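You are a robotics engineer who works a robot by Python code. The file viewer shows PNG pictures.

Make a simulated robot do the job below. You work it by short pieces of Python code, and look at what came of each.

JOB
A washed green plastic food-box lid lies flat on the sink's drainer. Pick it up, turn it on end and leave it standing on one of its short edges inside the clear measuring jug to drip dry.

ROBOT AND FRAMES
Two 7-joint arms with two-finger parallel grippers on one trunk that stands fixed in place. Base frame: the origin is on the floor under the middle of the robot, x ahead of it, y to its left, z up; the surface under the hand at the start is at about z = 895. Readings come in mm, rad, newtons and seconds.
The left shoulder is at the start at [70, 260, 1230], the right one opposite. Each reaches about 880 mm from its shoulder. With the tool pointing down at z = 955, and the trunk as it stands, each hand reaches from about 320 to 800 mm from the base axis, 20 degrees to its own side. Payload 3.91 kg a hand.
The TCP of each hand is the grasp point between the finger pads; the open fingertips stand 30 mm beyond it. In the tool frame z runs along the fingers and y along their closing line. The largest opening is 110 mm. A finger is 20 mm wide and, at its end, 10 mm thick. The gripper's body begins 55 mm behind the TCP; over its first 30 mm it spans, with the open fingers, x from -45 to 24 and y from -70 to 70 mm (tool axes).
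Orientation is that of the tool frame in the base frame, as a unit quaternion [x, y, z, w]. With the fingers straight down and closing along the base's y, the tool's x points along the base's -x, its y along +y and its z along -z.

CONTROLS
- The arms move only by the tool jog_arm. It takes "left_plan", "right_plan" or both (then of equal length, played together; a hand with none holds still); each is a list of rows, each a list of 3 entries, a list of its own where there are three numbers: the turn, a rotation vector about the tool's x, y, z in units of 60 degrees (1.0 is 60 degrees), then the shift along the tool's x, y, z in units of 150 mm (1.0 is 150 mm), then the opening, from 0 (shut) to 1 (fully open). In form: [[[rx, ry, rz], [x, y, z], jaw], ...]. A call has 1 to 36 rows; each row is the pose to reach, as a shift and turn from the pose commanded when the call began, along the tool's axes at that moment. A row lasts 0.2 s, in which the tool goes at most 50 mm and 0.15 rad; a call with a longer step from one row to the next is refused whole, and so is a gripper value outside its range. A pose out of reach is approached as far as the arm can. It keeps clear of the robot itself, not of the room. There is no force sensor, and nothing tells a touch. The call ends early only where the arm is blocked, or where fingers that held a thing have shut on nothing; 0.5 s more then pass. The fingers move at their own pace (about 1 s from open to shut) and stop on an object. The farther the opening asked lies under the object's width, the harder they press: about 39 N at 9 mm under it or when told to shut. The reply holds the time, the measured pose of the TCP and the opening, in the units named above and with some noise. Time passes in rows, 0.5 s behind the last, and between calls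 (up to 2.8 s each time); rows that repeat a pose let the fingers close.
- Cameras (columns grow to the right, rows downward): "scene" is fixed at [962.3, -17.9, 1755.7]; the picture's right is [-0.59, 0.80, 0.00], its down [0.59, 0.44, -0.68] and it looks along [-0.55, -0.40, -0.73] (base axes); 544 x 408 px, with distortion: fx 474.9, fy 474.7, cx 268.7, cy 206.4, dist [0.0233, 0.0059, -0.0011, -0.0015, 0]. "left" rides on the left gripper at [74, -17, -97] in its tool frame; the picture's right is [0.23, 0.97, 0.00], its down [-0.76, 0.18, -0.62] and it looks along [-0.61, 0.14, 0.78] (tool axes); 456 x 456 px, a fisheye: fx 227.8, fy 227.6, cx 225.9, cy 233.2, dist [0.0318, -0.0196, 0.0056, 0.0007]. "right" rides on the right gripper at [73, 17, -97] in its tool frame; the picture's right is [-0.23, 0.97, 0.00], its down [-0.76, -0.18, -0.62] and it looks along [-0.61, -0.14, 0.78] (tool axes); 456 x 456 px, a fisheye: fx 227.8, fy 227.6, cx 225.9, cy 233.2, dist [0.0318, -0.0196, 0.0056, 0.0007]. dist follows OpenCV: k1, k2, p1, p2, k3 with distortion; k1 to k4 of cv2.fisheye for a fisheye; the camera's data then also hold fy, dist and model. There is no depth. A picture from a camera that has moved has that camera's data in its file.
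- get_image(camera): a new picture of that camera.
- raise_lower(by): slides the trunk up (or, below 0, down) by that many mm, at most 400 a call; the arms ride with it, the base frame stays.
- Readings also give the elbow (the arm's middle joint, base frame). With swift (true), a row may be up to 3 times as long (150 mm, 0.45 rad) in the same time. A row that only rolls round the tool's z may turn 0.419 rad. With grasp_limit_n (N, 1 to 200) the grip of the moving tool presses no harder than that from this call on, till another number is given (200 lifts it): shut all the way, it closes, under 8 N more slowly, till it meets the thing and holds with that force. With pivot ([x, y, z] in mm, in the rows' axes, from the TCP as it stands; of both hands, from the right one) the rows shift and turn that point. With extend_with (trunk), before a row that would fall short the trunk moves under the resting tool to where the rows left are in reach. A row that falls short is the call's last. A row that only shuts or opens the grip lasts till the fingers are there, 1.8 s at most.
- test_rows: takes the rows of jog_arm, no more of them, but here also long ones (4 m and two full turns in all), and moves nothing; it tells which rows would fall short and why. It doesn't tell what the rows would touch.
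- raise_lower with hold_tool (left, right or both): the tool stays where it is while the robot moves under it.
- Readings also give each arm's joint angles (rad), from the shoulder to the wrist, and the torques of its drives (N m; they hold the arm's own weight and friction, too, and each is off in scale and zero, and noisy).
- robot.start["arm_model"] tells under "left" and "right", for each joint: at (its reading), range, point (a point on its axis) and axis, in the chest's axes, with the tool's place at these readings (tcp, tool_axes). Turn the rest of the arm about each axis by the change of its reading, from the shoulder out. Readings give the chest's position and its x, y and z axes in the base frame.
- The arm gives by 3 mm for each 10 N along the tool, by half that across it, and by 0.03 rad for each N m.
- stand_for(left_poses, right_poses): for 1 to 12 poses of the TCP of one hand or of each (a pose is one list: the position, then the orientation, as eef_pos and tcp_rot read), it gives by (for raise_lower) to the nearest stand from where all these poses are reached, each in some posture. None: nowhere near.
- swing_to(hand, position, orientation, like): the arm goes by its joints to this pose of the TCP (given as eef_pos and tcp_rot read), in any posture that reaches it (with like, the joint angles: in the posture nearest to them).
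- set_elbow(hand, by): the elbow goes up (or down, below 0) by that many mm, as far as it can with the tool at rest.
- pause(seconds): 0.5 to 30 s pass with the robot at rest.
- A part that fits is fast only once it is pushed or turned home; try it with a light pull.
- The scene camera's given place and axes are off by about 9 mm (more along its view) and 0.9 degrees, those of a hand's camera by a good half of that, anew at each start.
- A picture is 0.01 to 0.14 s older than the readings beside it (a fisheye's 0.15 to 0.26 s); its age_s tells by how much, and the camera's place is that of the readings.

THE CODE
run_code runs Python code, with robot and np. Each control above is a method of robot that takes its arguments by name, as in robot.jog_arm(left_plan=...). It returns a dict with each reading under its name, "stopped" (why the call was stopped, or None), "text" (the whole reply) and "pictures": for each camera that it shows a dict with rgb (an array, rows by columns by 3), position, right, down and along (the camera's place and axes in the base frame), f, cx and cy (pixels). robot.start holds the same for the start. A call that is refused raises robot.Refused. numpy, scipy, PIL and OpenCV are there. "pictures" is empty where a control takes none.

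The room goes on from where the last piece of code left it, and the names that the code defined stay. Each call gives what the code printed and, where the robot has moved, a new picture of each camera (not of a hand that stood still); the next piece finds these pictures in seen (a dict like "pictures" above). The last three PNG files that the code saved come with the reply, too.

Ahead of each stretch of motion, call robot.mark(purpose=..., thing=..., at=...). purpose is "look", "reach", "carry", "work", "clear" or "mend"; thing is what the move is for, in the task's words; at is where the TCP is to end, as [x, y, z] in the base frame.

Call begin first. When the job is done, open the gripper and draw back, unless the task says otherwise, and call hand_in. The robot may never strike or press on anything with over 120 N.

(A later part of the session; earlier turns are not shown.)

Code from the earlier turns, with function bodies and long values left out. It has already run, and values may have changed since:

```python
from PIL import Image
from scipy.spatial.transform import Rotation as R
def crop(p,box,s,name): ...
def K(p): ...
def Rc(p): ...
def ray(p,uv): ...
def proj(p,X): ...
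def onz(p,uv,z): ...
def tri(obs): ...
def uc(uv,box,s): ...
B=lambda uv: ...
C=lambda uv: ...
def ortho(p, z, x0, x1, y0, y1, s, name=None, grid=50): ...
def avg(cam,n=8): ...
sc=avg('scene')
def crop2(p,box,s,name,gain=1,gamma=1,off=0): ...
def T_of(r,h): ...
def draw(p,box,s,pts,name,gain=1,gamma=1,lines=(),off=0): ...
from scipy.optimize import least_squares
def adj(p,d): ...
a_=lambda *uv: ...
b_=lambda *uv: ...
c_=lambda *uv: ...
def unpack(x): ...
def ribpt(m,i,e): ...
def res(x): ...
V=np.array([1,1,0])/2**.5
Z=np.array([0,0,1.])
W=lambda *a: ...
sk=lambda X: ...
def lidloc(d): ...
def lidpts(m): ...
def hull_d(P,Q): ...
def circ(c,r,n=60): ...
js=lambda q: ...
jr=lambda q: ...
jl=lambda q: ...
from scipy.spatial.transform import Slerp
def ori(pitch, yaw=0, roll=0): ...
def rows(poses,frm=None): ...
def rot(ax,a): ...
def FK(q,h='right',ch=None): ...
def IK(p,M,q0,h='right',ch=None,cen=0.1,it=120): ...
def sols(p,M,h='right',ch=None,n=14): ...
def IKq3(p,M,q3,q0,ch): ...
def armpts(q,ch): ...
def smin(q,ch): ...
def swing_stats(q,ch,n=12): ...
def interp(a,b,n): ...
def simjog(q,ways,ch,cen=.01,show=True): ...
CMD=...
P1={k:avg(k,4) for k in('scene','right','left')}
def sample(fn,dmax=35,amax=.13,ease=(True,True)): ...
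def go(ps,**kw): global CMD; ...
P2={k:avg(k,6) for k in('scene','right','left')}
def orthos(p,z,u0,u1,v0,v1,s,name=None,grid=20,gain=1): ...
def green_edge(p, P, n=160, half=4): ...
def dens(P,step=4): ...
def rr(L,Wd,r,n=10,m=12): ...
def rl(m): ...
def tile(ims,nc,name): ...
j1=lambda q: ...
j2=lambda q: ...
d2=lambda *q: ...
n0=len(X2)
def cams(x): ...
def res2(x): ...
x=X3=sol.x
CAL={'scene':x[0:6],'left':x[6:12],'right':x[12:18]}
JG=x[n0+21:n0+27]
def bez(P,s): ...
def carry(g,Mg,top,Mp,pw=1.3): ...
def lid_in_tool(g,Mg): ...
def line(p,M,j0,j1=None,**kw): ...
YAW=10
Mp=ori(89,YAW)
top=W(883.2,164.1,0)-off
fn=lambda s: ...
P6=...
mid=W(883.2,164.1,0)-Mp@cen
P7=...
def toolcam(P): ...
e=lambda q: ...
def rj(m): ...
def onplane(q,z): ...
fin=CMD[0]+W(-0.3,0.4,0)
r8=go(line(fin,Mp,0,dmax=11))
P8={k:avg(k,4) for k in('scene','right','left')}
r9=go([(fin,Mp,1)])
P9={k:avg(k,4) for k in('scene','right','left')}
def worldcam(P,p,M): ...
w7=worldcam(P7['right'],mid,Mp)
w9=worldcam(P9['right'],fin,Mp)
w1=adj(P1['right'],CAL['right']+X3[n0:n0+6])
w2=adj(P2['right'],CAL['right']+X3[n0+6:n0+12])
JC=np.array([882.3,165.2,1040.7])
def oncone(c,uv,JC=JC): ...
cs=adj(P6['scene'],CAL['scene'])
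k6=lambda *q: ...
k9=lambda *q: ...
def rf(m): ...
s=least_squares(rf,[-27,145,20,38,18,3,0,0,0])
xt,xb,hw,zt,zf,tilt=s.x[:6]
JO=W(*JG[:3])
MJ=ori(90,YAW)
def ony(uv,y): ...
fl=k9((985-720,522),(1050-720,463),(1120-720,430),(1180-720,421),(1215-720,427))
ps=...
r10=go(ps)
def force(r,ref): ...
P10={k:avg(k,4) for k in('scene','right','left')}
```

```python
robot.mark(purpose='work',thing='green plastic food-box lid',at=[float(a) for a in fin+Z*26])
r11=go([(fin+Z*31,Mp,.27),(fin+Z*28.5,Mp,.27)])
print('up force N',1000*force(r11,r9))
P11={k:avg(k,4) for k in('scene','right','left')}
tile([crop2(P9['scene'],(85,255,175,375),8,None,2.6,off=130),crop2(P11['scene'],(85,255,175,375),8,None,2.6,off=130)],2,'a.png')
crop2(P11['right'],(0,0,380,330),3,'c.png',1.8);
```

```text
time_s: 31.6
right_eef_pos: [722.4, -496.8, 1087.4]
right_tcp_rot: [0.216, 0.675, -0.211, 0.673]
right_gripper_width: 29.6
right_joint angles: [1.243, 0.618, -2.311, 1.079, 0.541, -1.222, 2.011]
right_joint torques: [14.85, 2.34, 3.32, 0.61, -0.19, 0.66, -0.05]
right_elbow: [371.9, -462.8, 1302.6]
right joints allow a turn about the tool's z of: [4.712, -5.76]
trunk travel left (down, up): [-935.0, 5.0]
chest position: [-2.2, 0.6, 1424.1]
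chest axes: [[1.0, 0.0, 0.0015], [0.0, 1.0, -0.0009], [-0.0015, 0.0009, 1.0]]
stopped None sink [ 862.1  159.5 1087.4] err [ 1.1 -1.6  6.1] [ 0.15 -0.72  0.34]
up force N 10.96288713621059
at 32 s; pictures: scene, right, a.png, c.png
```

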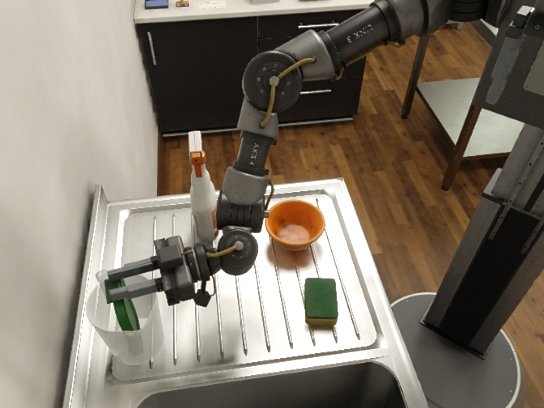

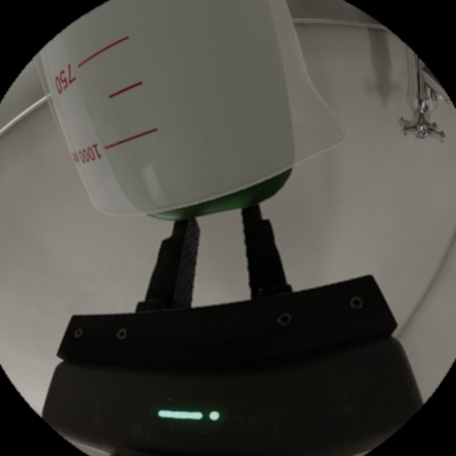

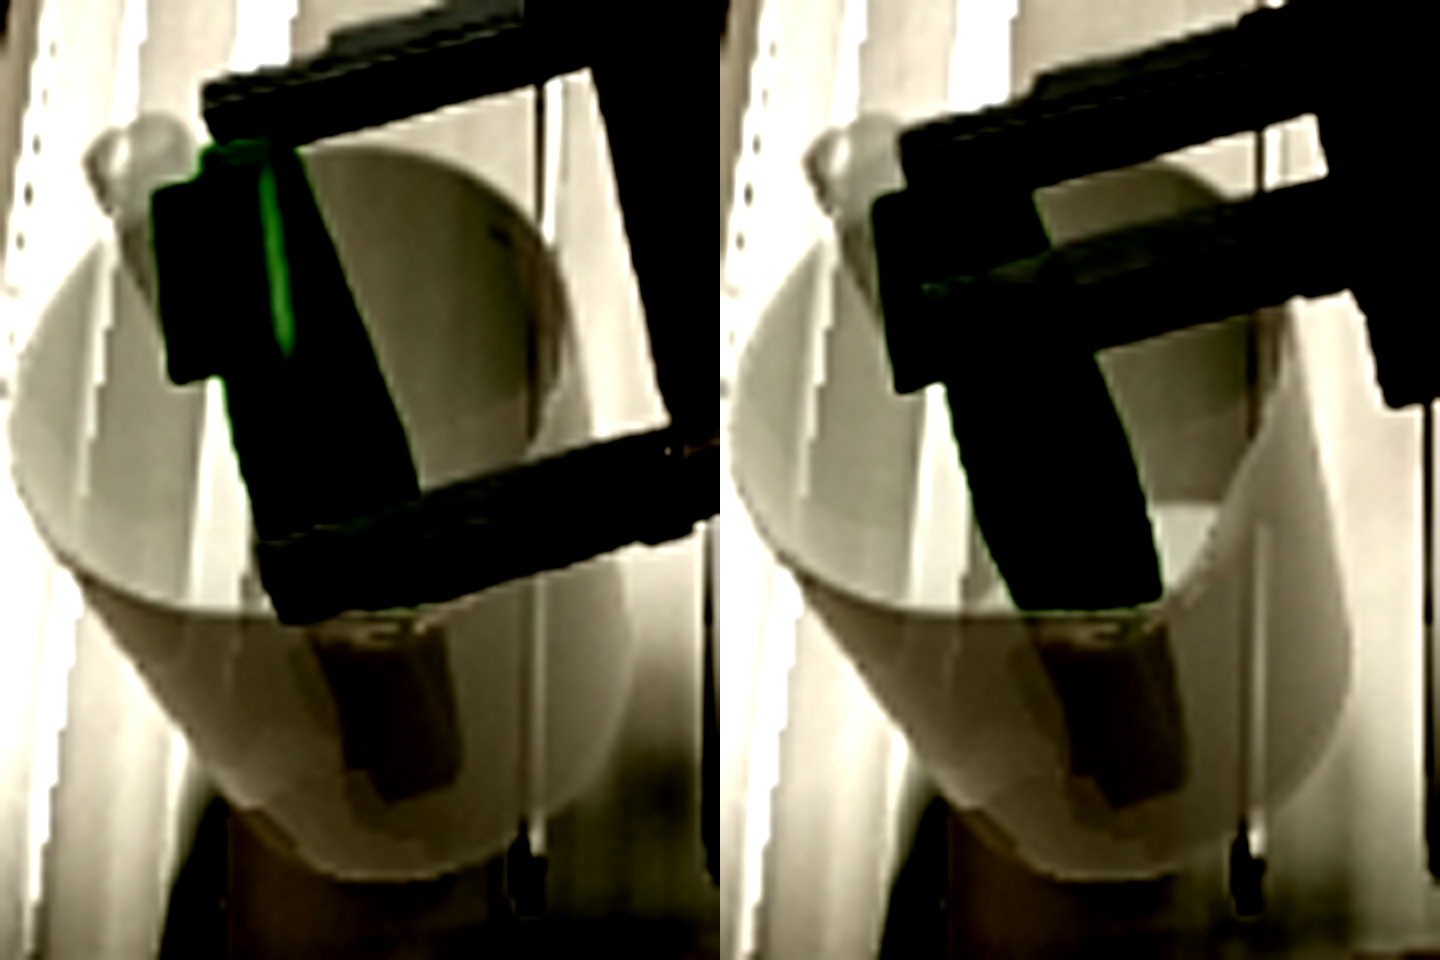

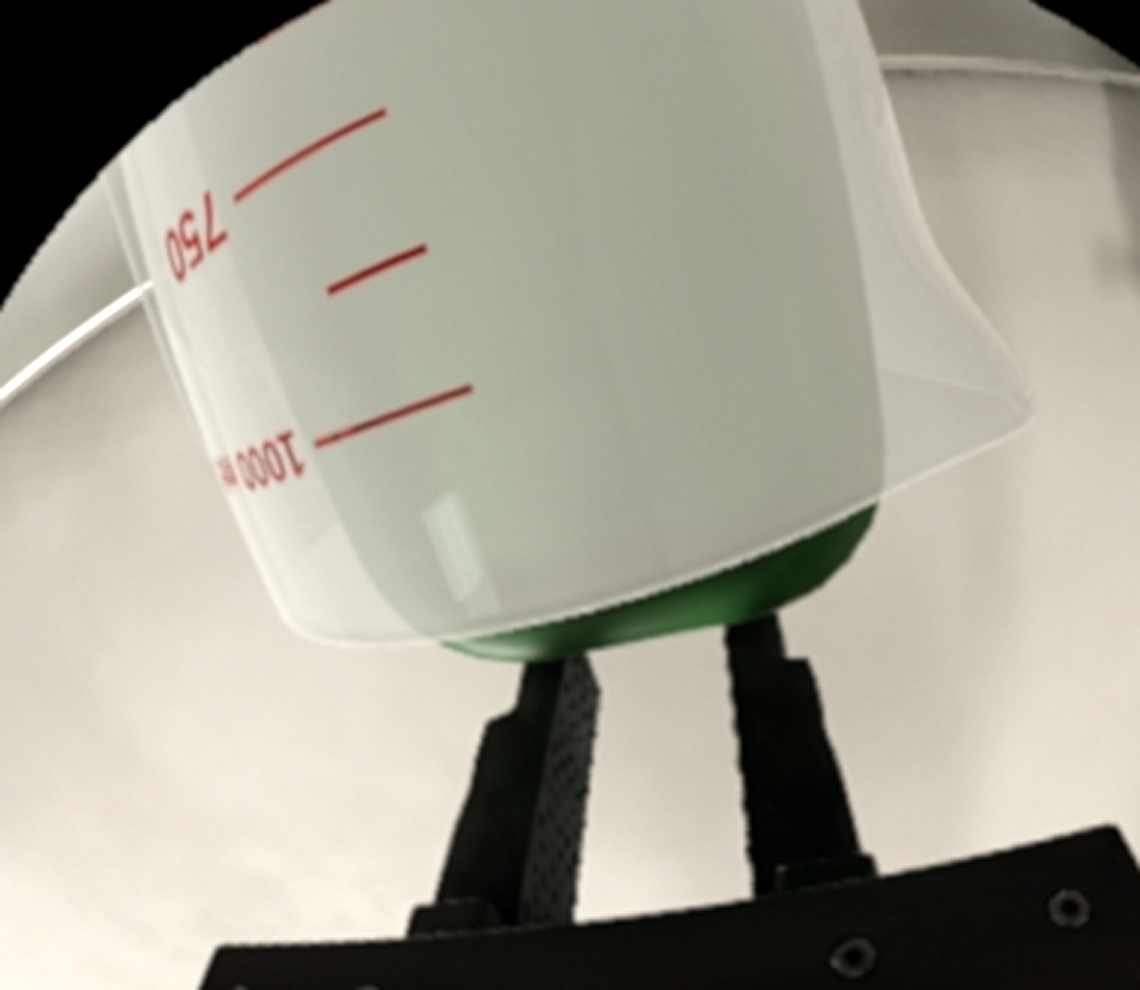

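```python
a,A=CMD;back=fin-Mp[:,2]*140+Z*65+V*35;Mb=ori(70,YAW);sl=Slerp([0,1],R.from_matrix([A,Mb]))
ps=sample(lambda s:(bez([a,a+Z*45,back],s),sl(s**2).as_matrix(),.27 if s<.25 else 1),30,.1)
t=robot.test_rows(right_plan=rows(ps));print(t['text'],[(sk(p).round().tolist(),j) for p,M,j in ps])
simjog(np.array(r11['right_joint angles']),[(back,Mb)],np.array(r11['chest position']))
if t['text'].startswith('every row'):
    robot.mark(purpose='clear',thing='green plastic food-box lid',at=[float(a) for a in back])
    r12=go(ps)
    P12={k:avg(k,5) for k in('scene','right','left')}
    tile([crop2(sc,(70,120,360,400),2,None),crop2(P12['scene'],(70,120,360,400),2,None)],2,'a.png')
    Image.fromarray(crop2(P12['right'],(90,0,330,240),4,None,2.4,off=30)[::-1,::-1]).save('b.png')
    crop2(P12['left'],(20,120,130,230),7,'c.png',1.4)
```

```text
every row is in reach [([858.0, 161.0, 1093.0], 0.27), ([841.0, 163.0, 1108.0], 1), ([812.0, 165.0, 1117.0], 1), ([782.0, 167.0, 1120.0], 1), ([753.0, 169.0, 1121.0], 1), ([733.0, 171.0, 1121.0], 1), ([723.0, 172.0, 1120.0], 1)]
     [ 1.23  0.81 -1.93  1.77  0.43 -1.52  1.68] mg 0.26 err 0.000 bottle 127
time_s: 33.6
right_eef_pos: [633.7, -389.6, 1119.4]
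right_tcp_rot: [0.246, 0.781, -0.172, 0.547]
right_gripper_width: 109.9
right_joint angles: [1.239, 0.808, -1.936, 1.778, 0.396, -1.527, 1.719]
right_joint torques: [19.18, 3.61, 8.86, 1.71, 1.04, 0.01, -0.1]
right_elbow: [331.6, -513.6, 1321.1]
right joints allow a turn about the tool's z of: [2.269, -6.283]
trunk travel left (down, up): [-935.0, 5.0]
chest position: [0.5, 0.5, 1425.3]
chest axes: [[1.0, 0.0, -0.0003], [0.0, 1.0, 0.0003], [0.0003, -0.0003, 1.0]]
stopped None sink [ 723.6  172.6 1119.4] err [ 0.5  0.8 -0.8] [-0.06 -0.01  0.01]
at 34 s; pictures: scene, right, a.png, b.png, c.png
```

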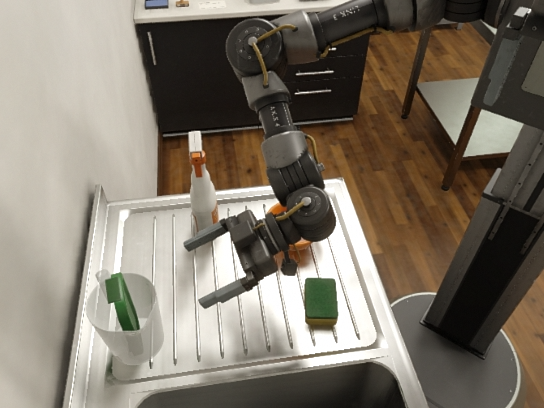

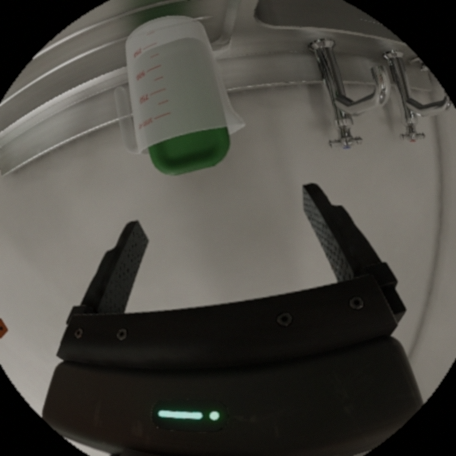

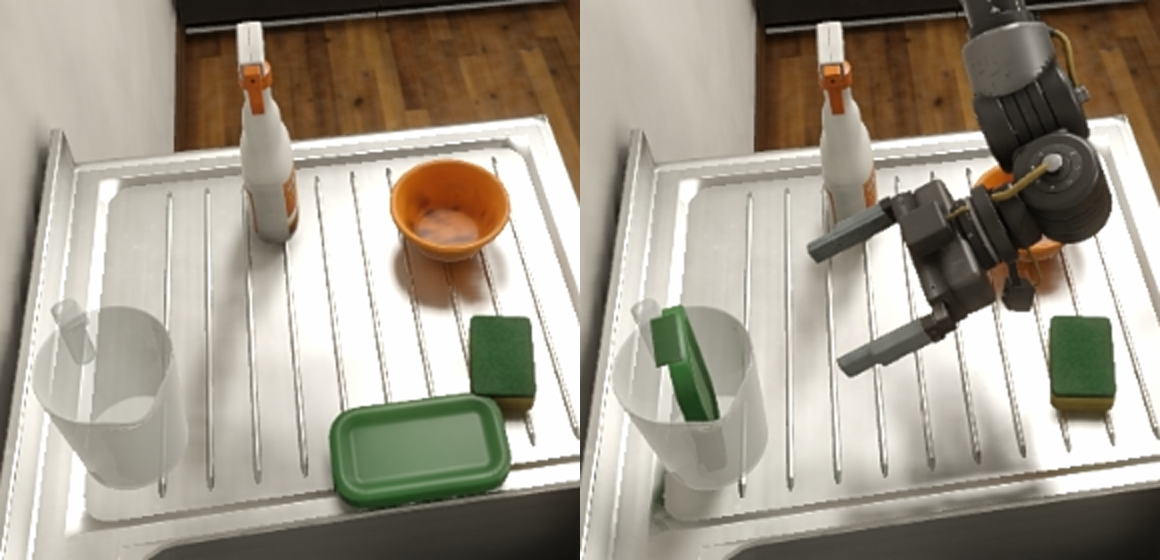

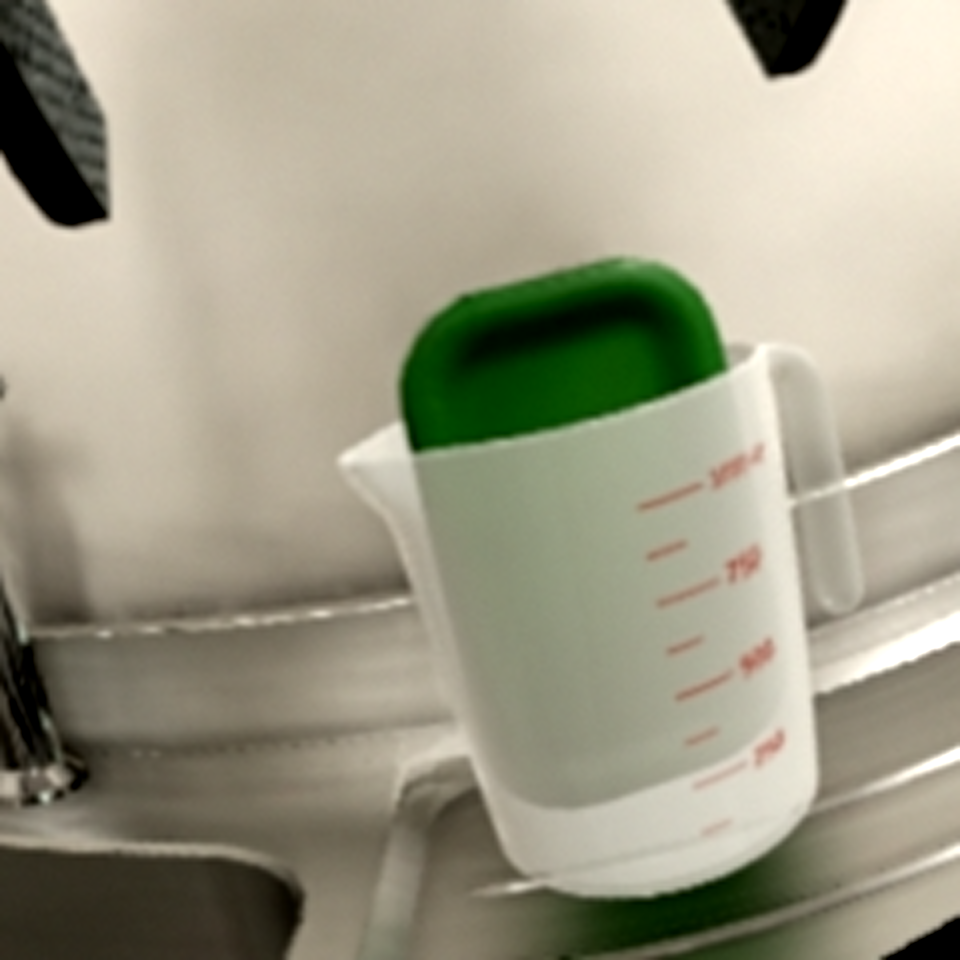

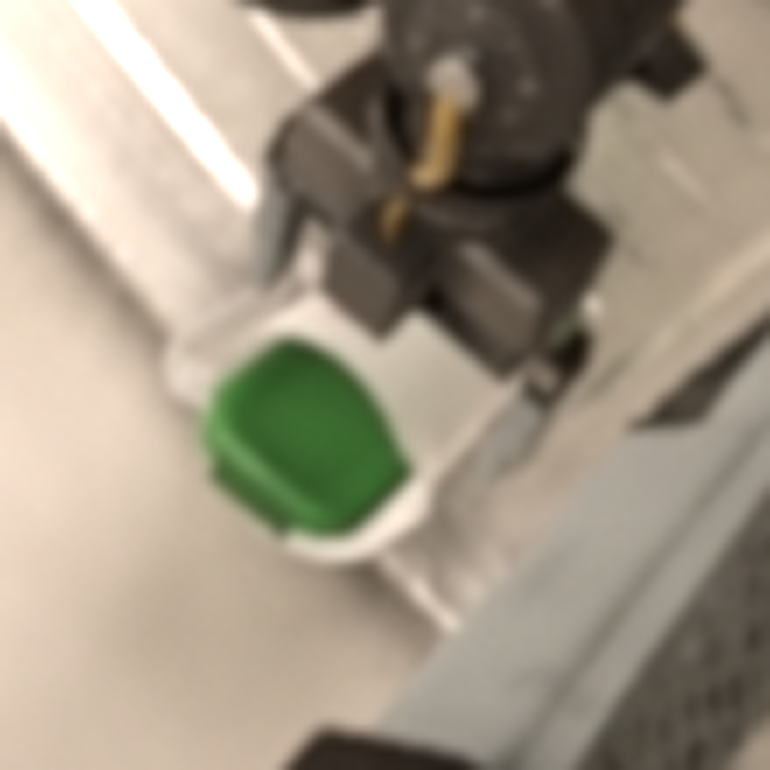

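Request:
hand_in()

```text
Handed in.
```

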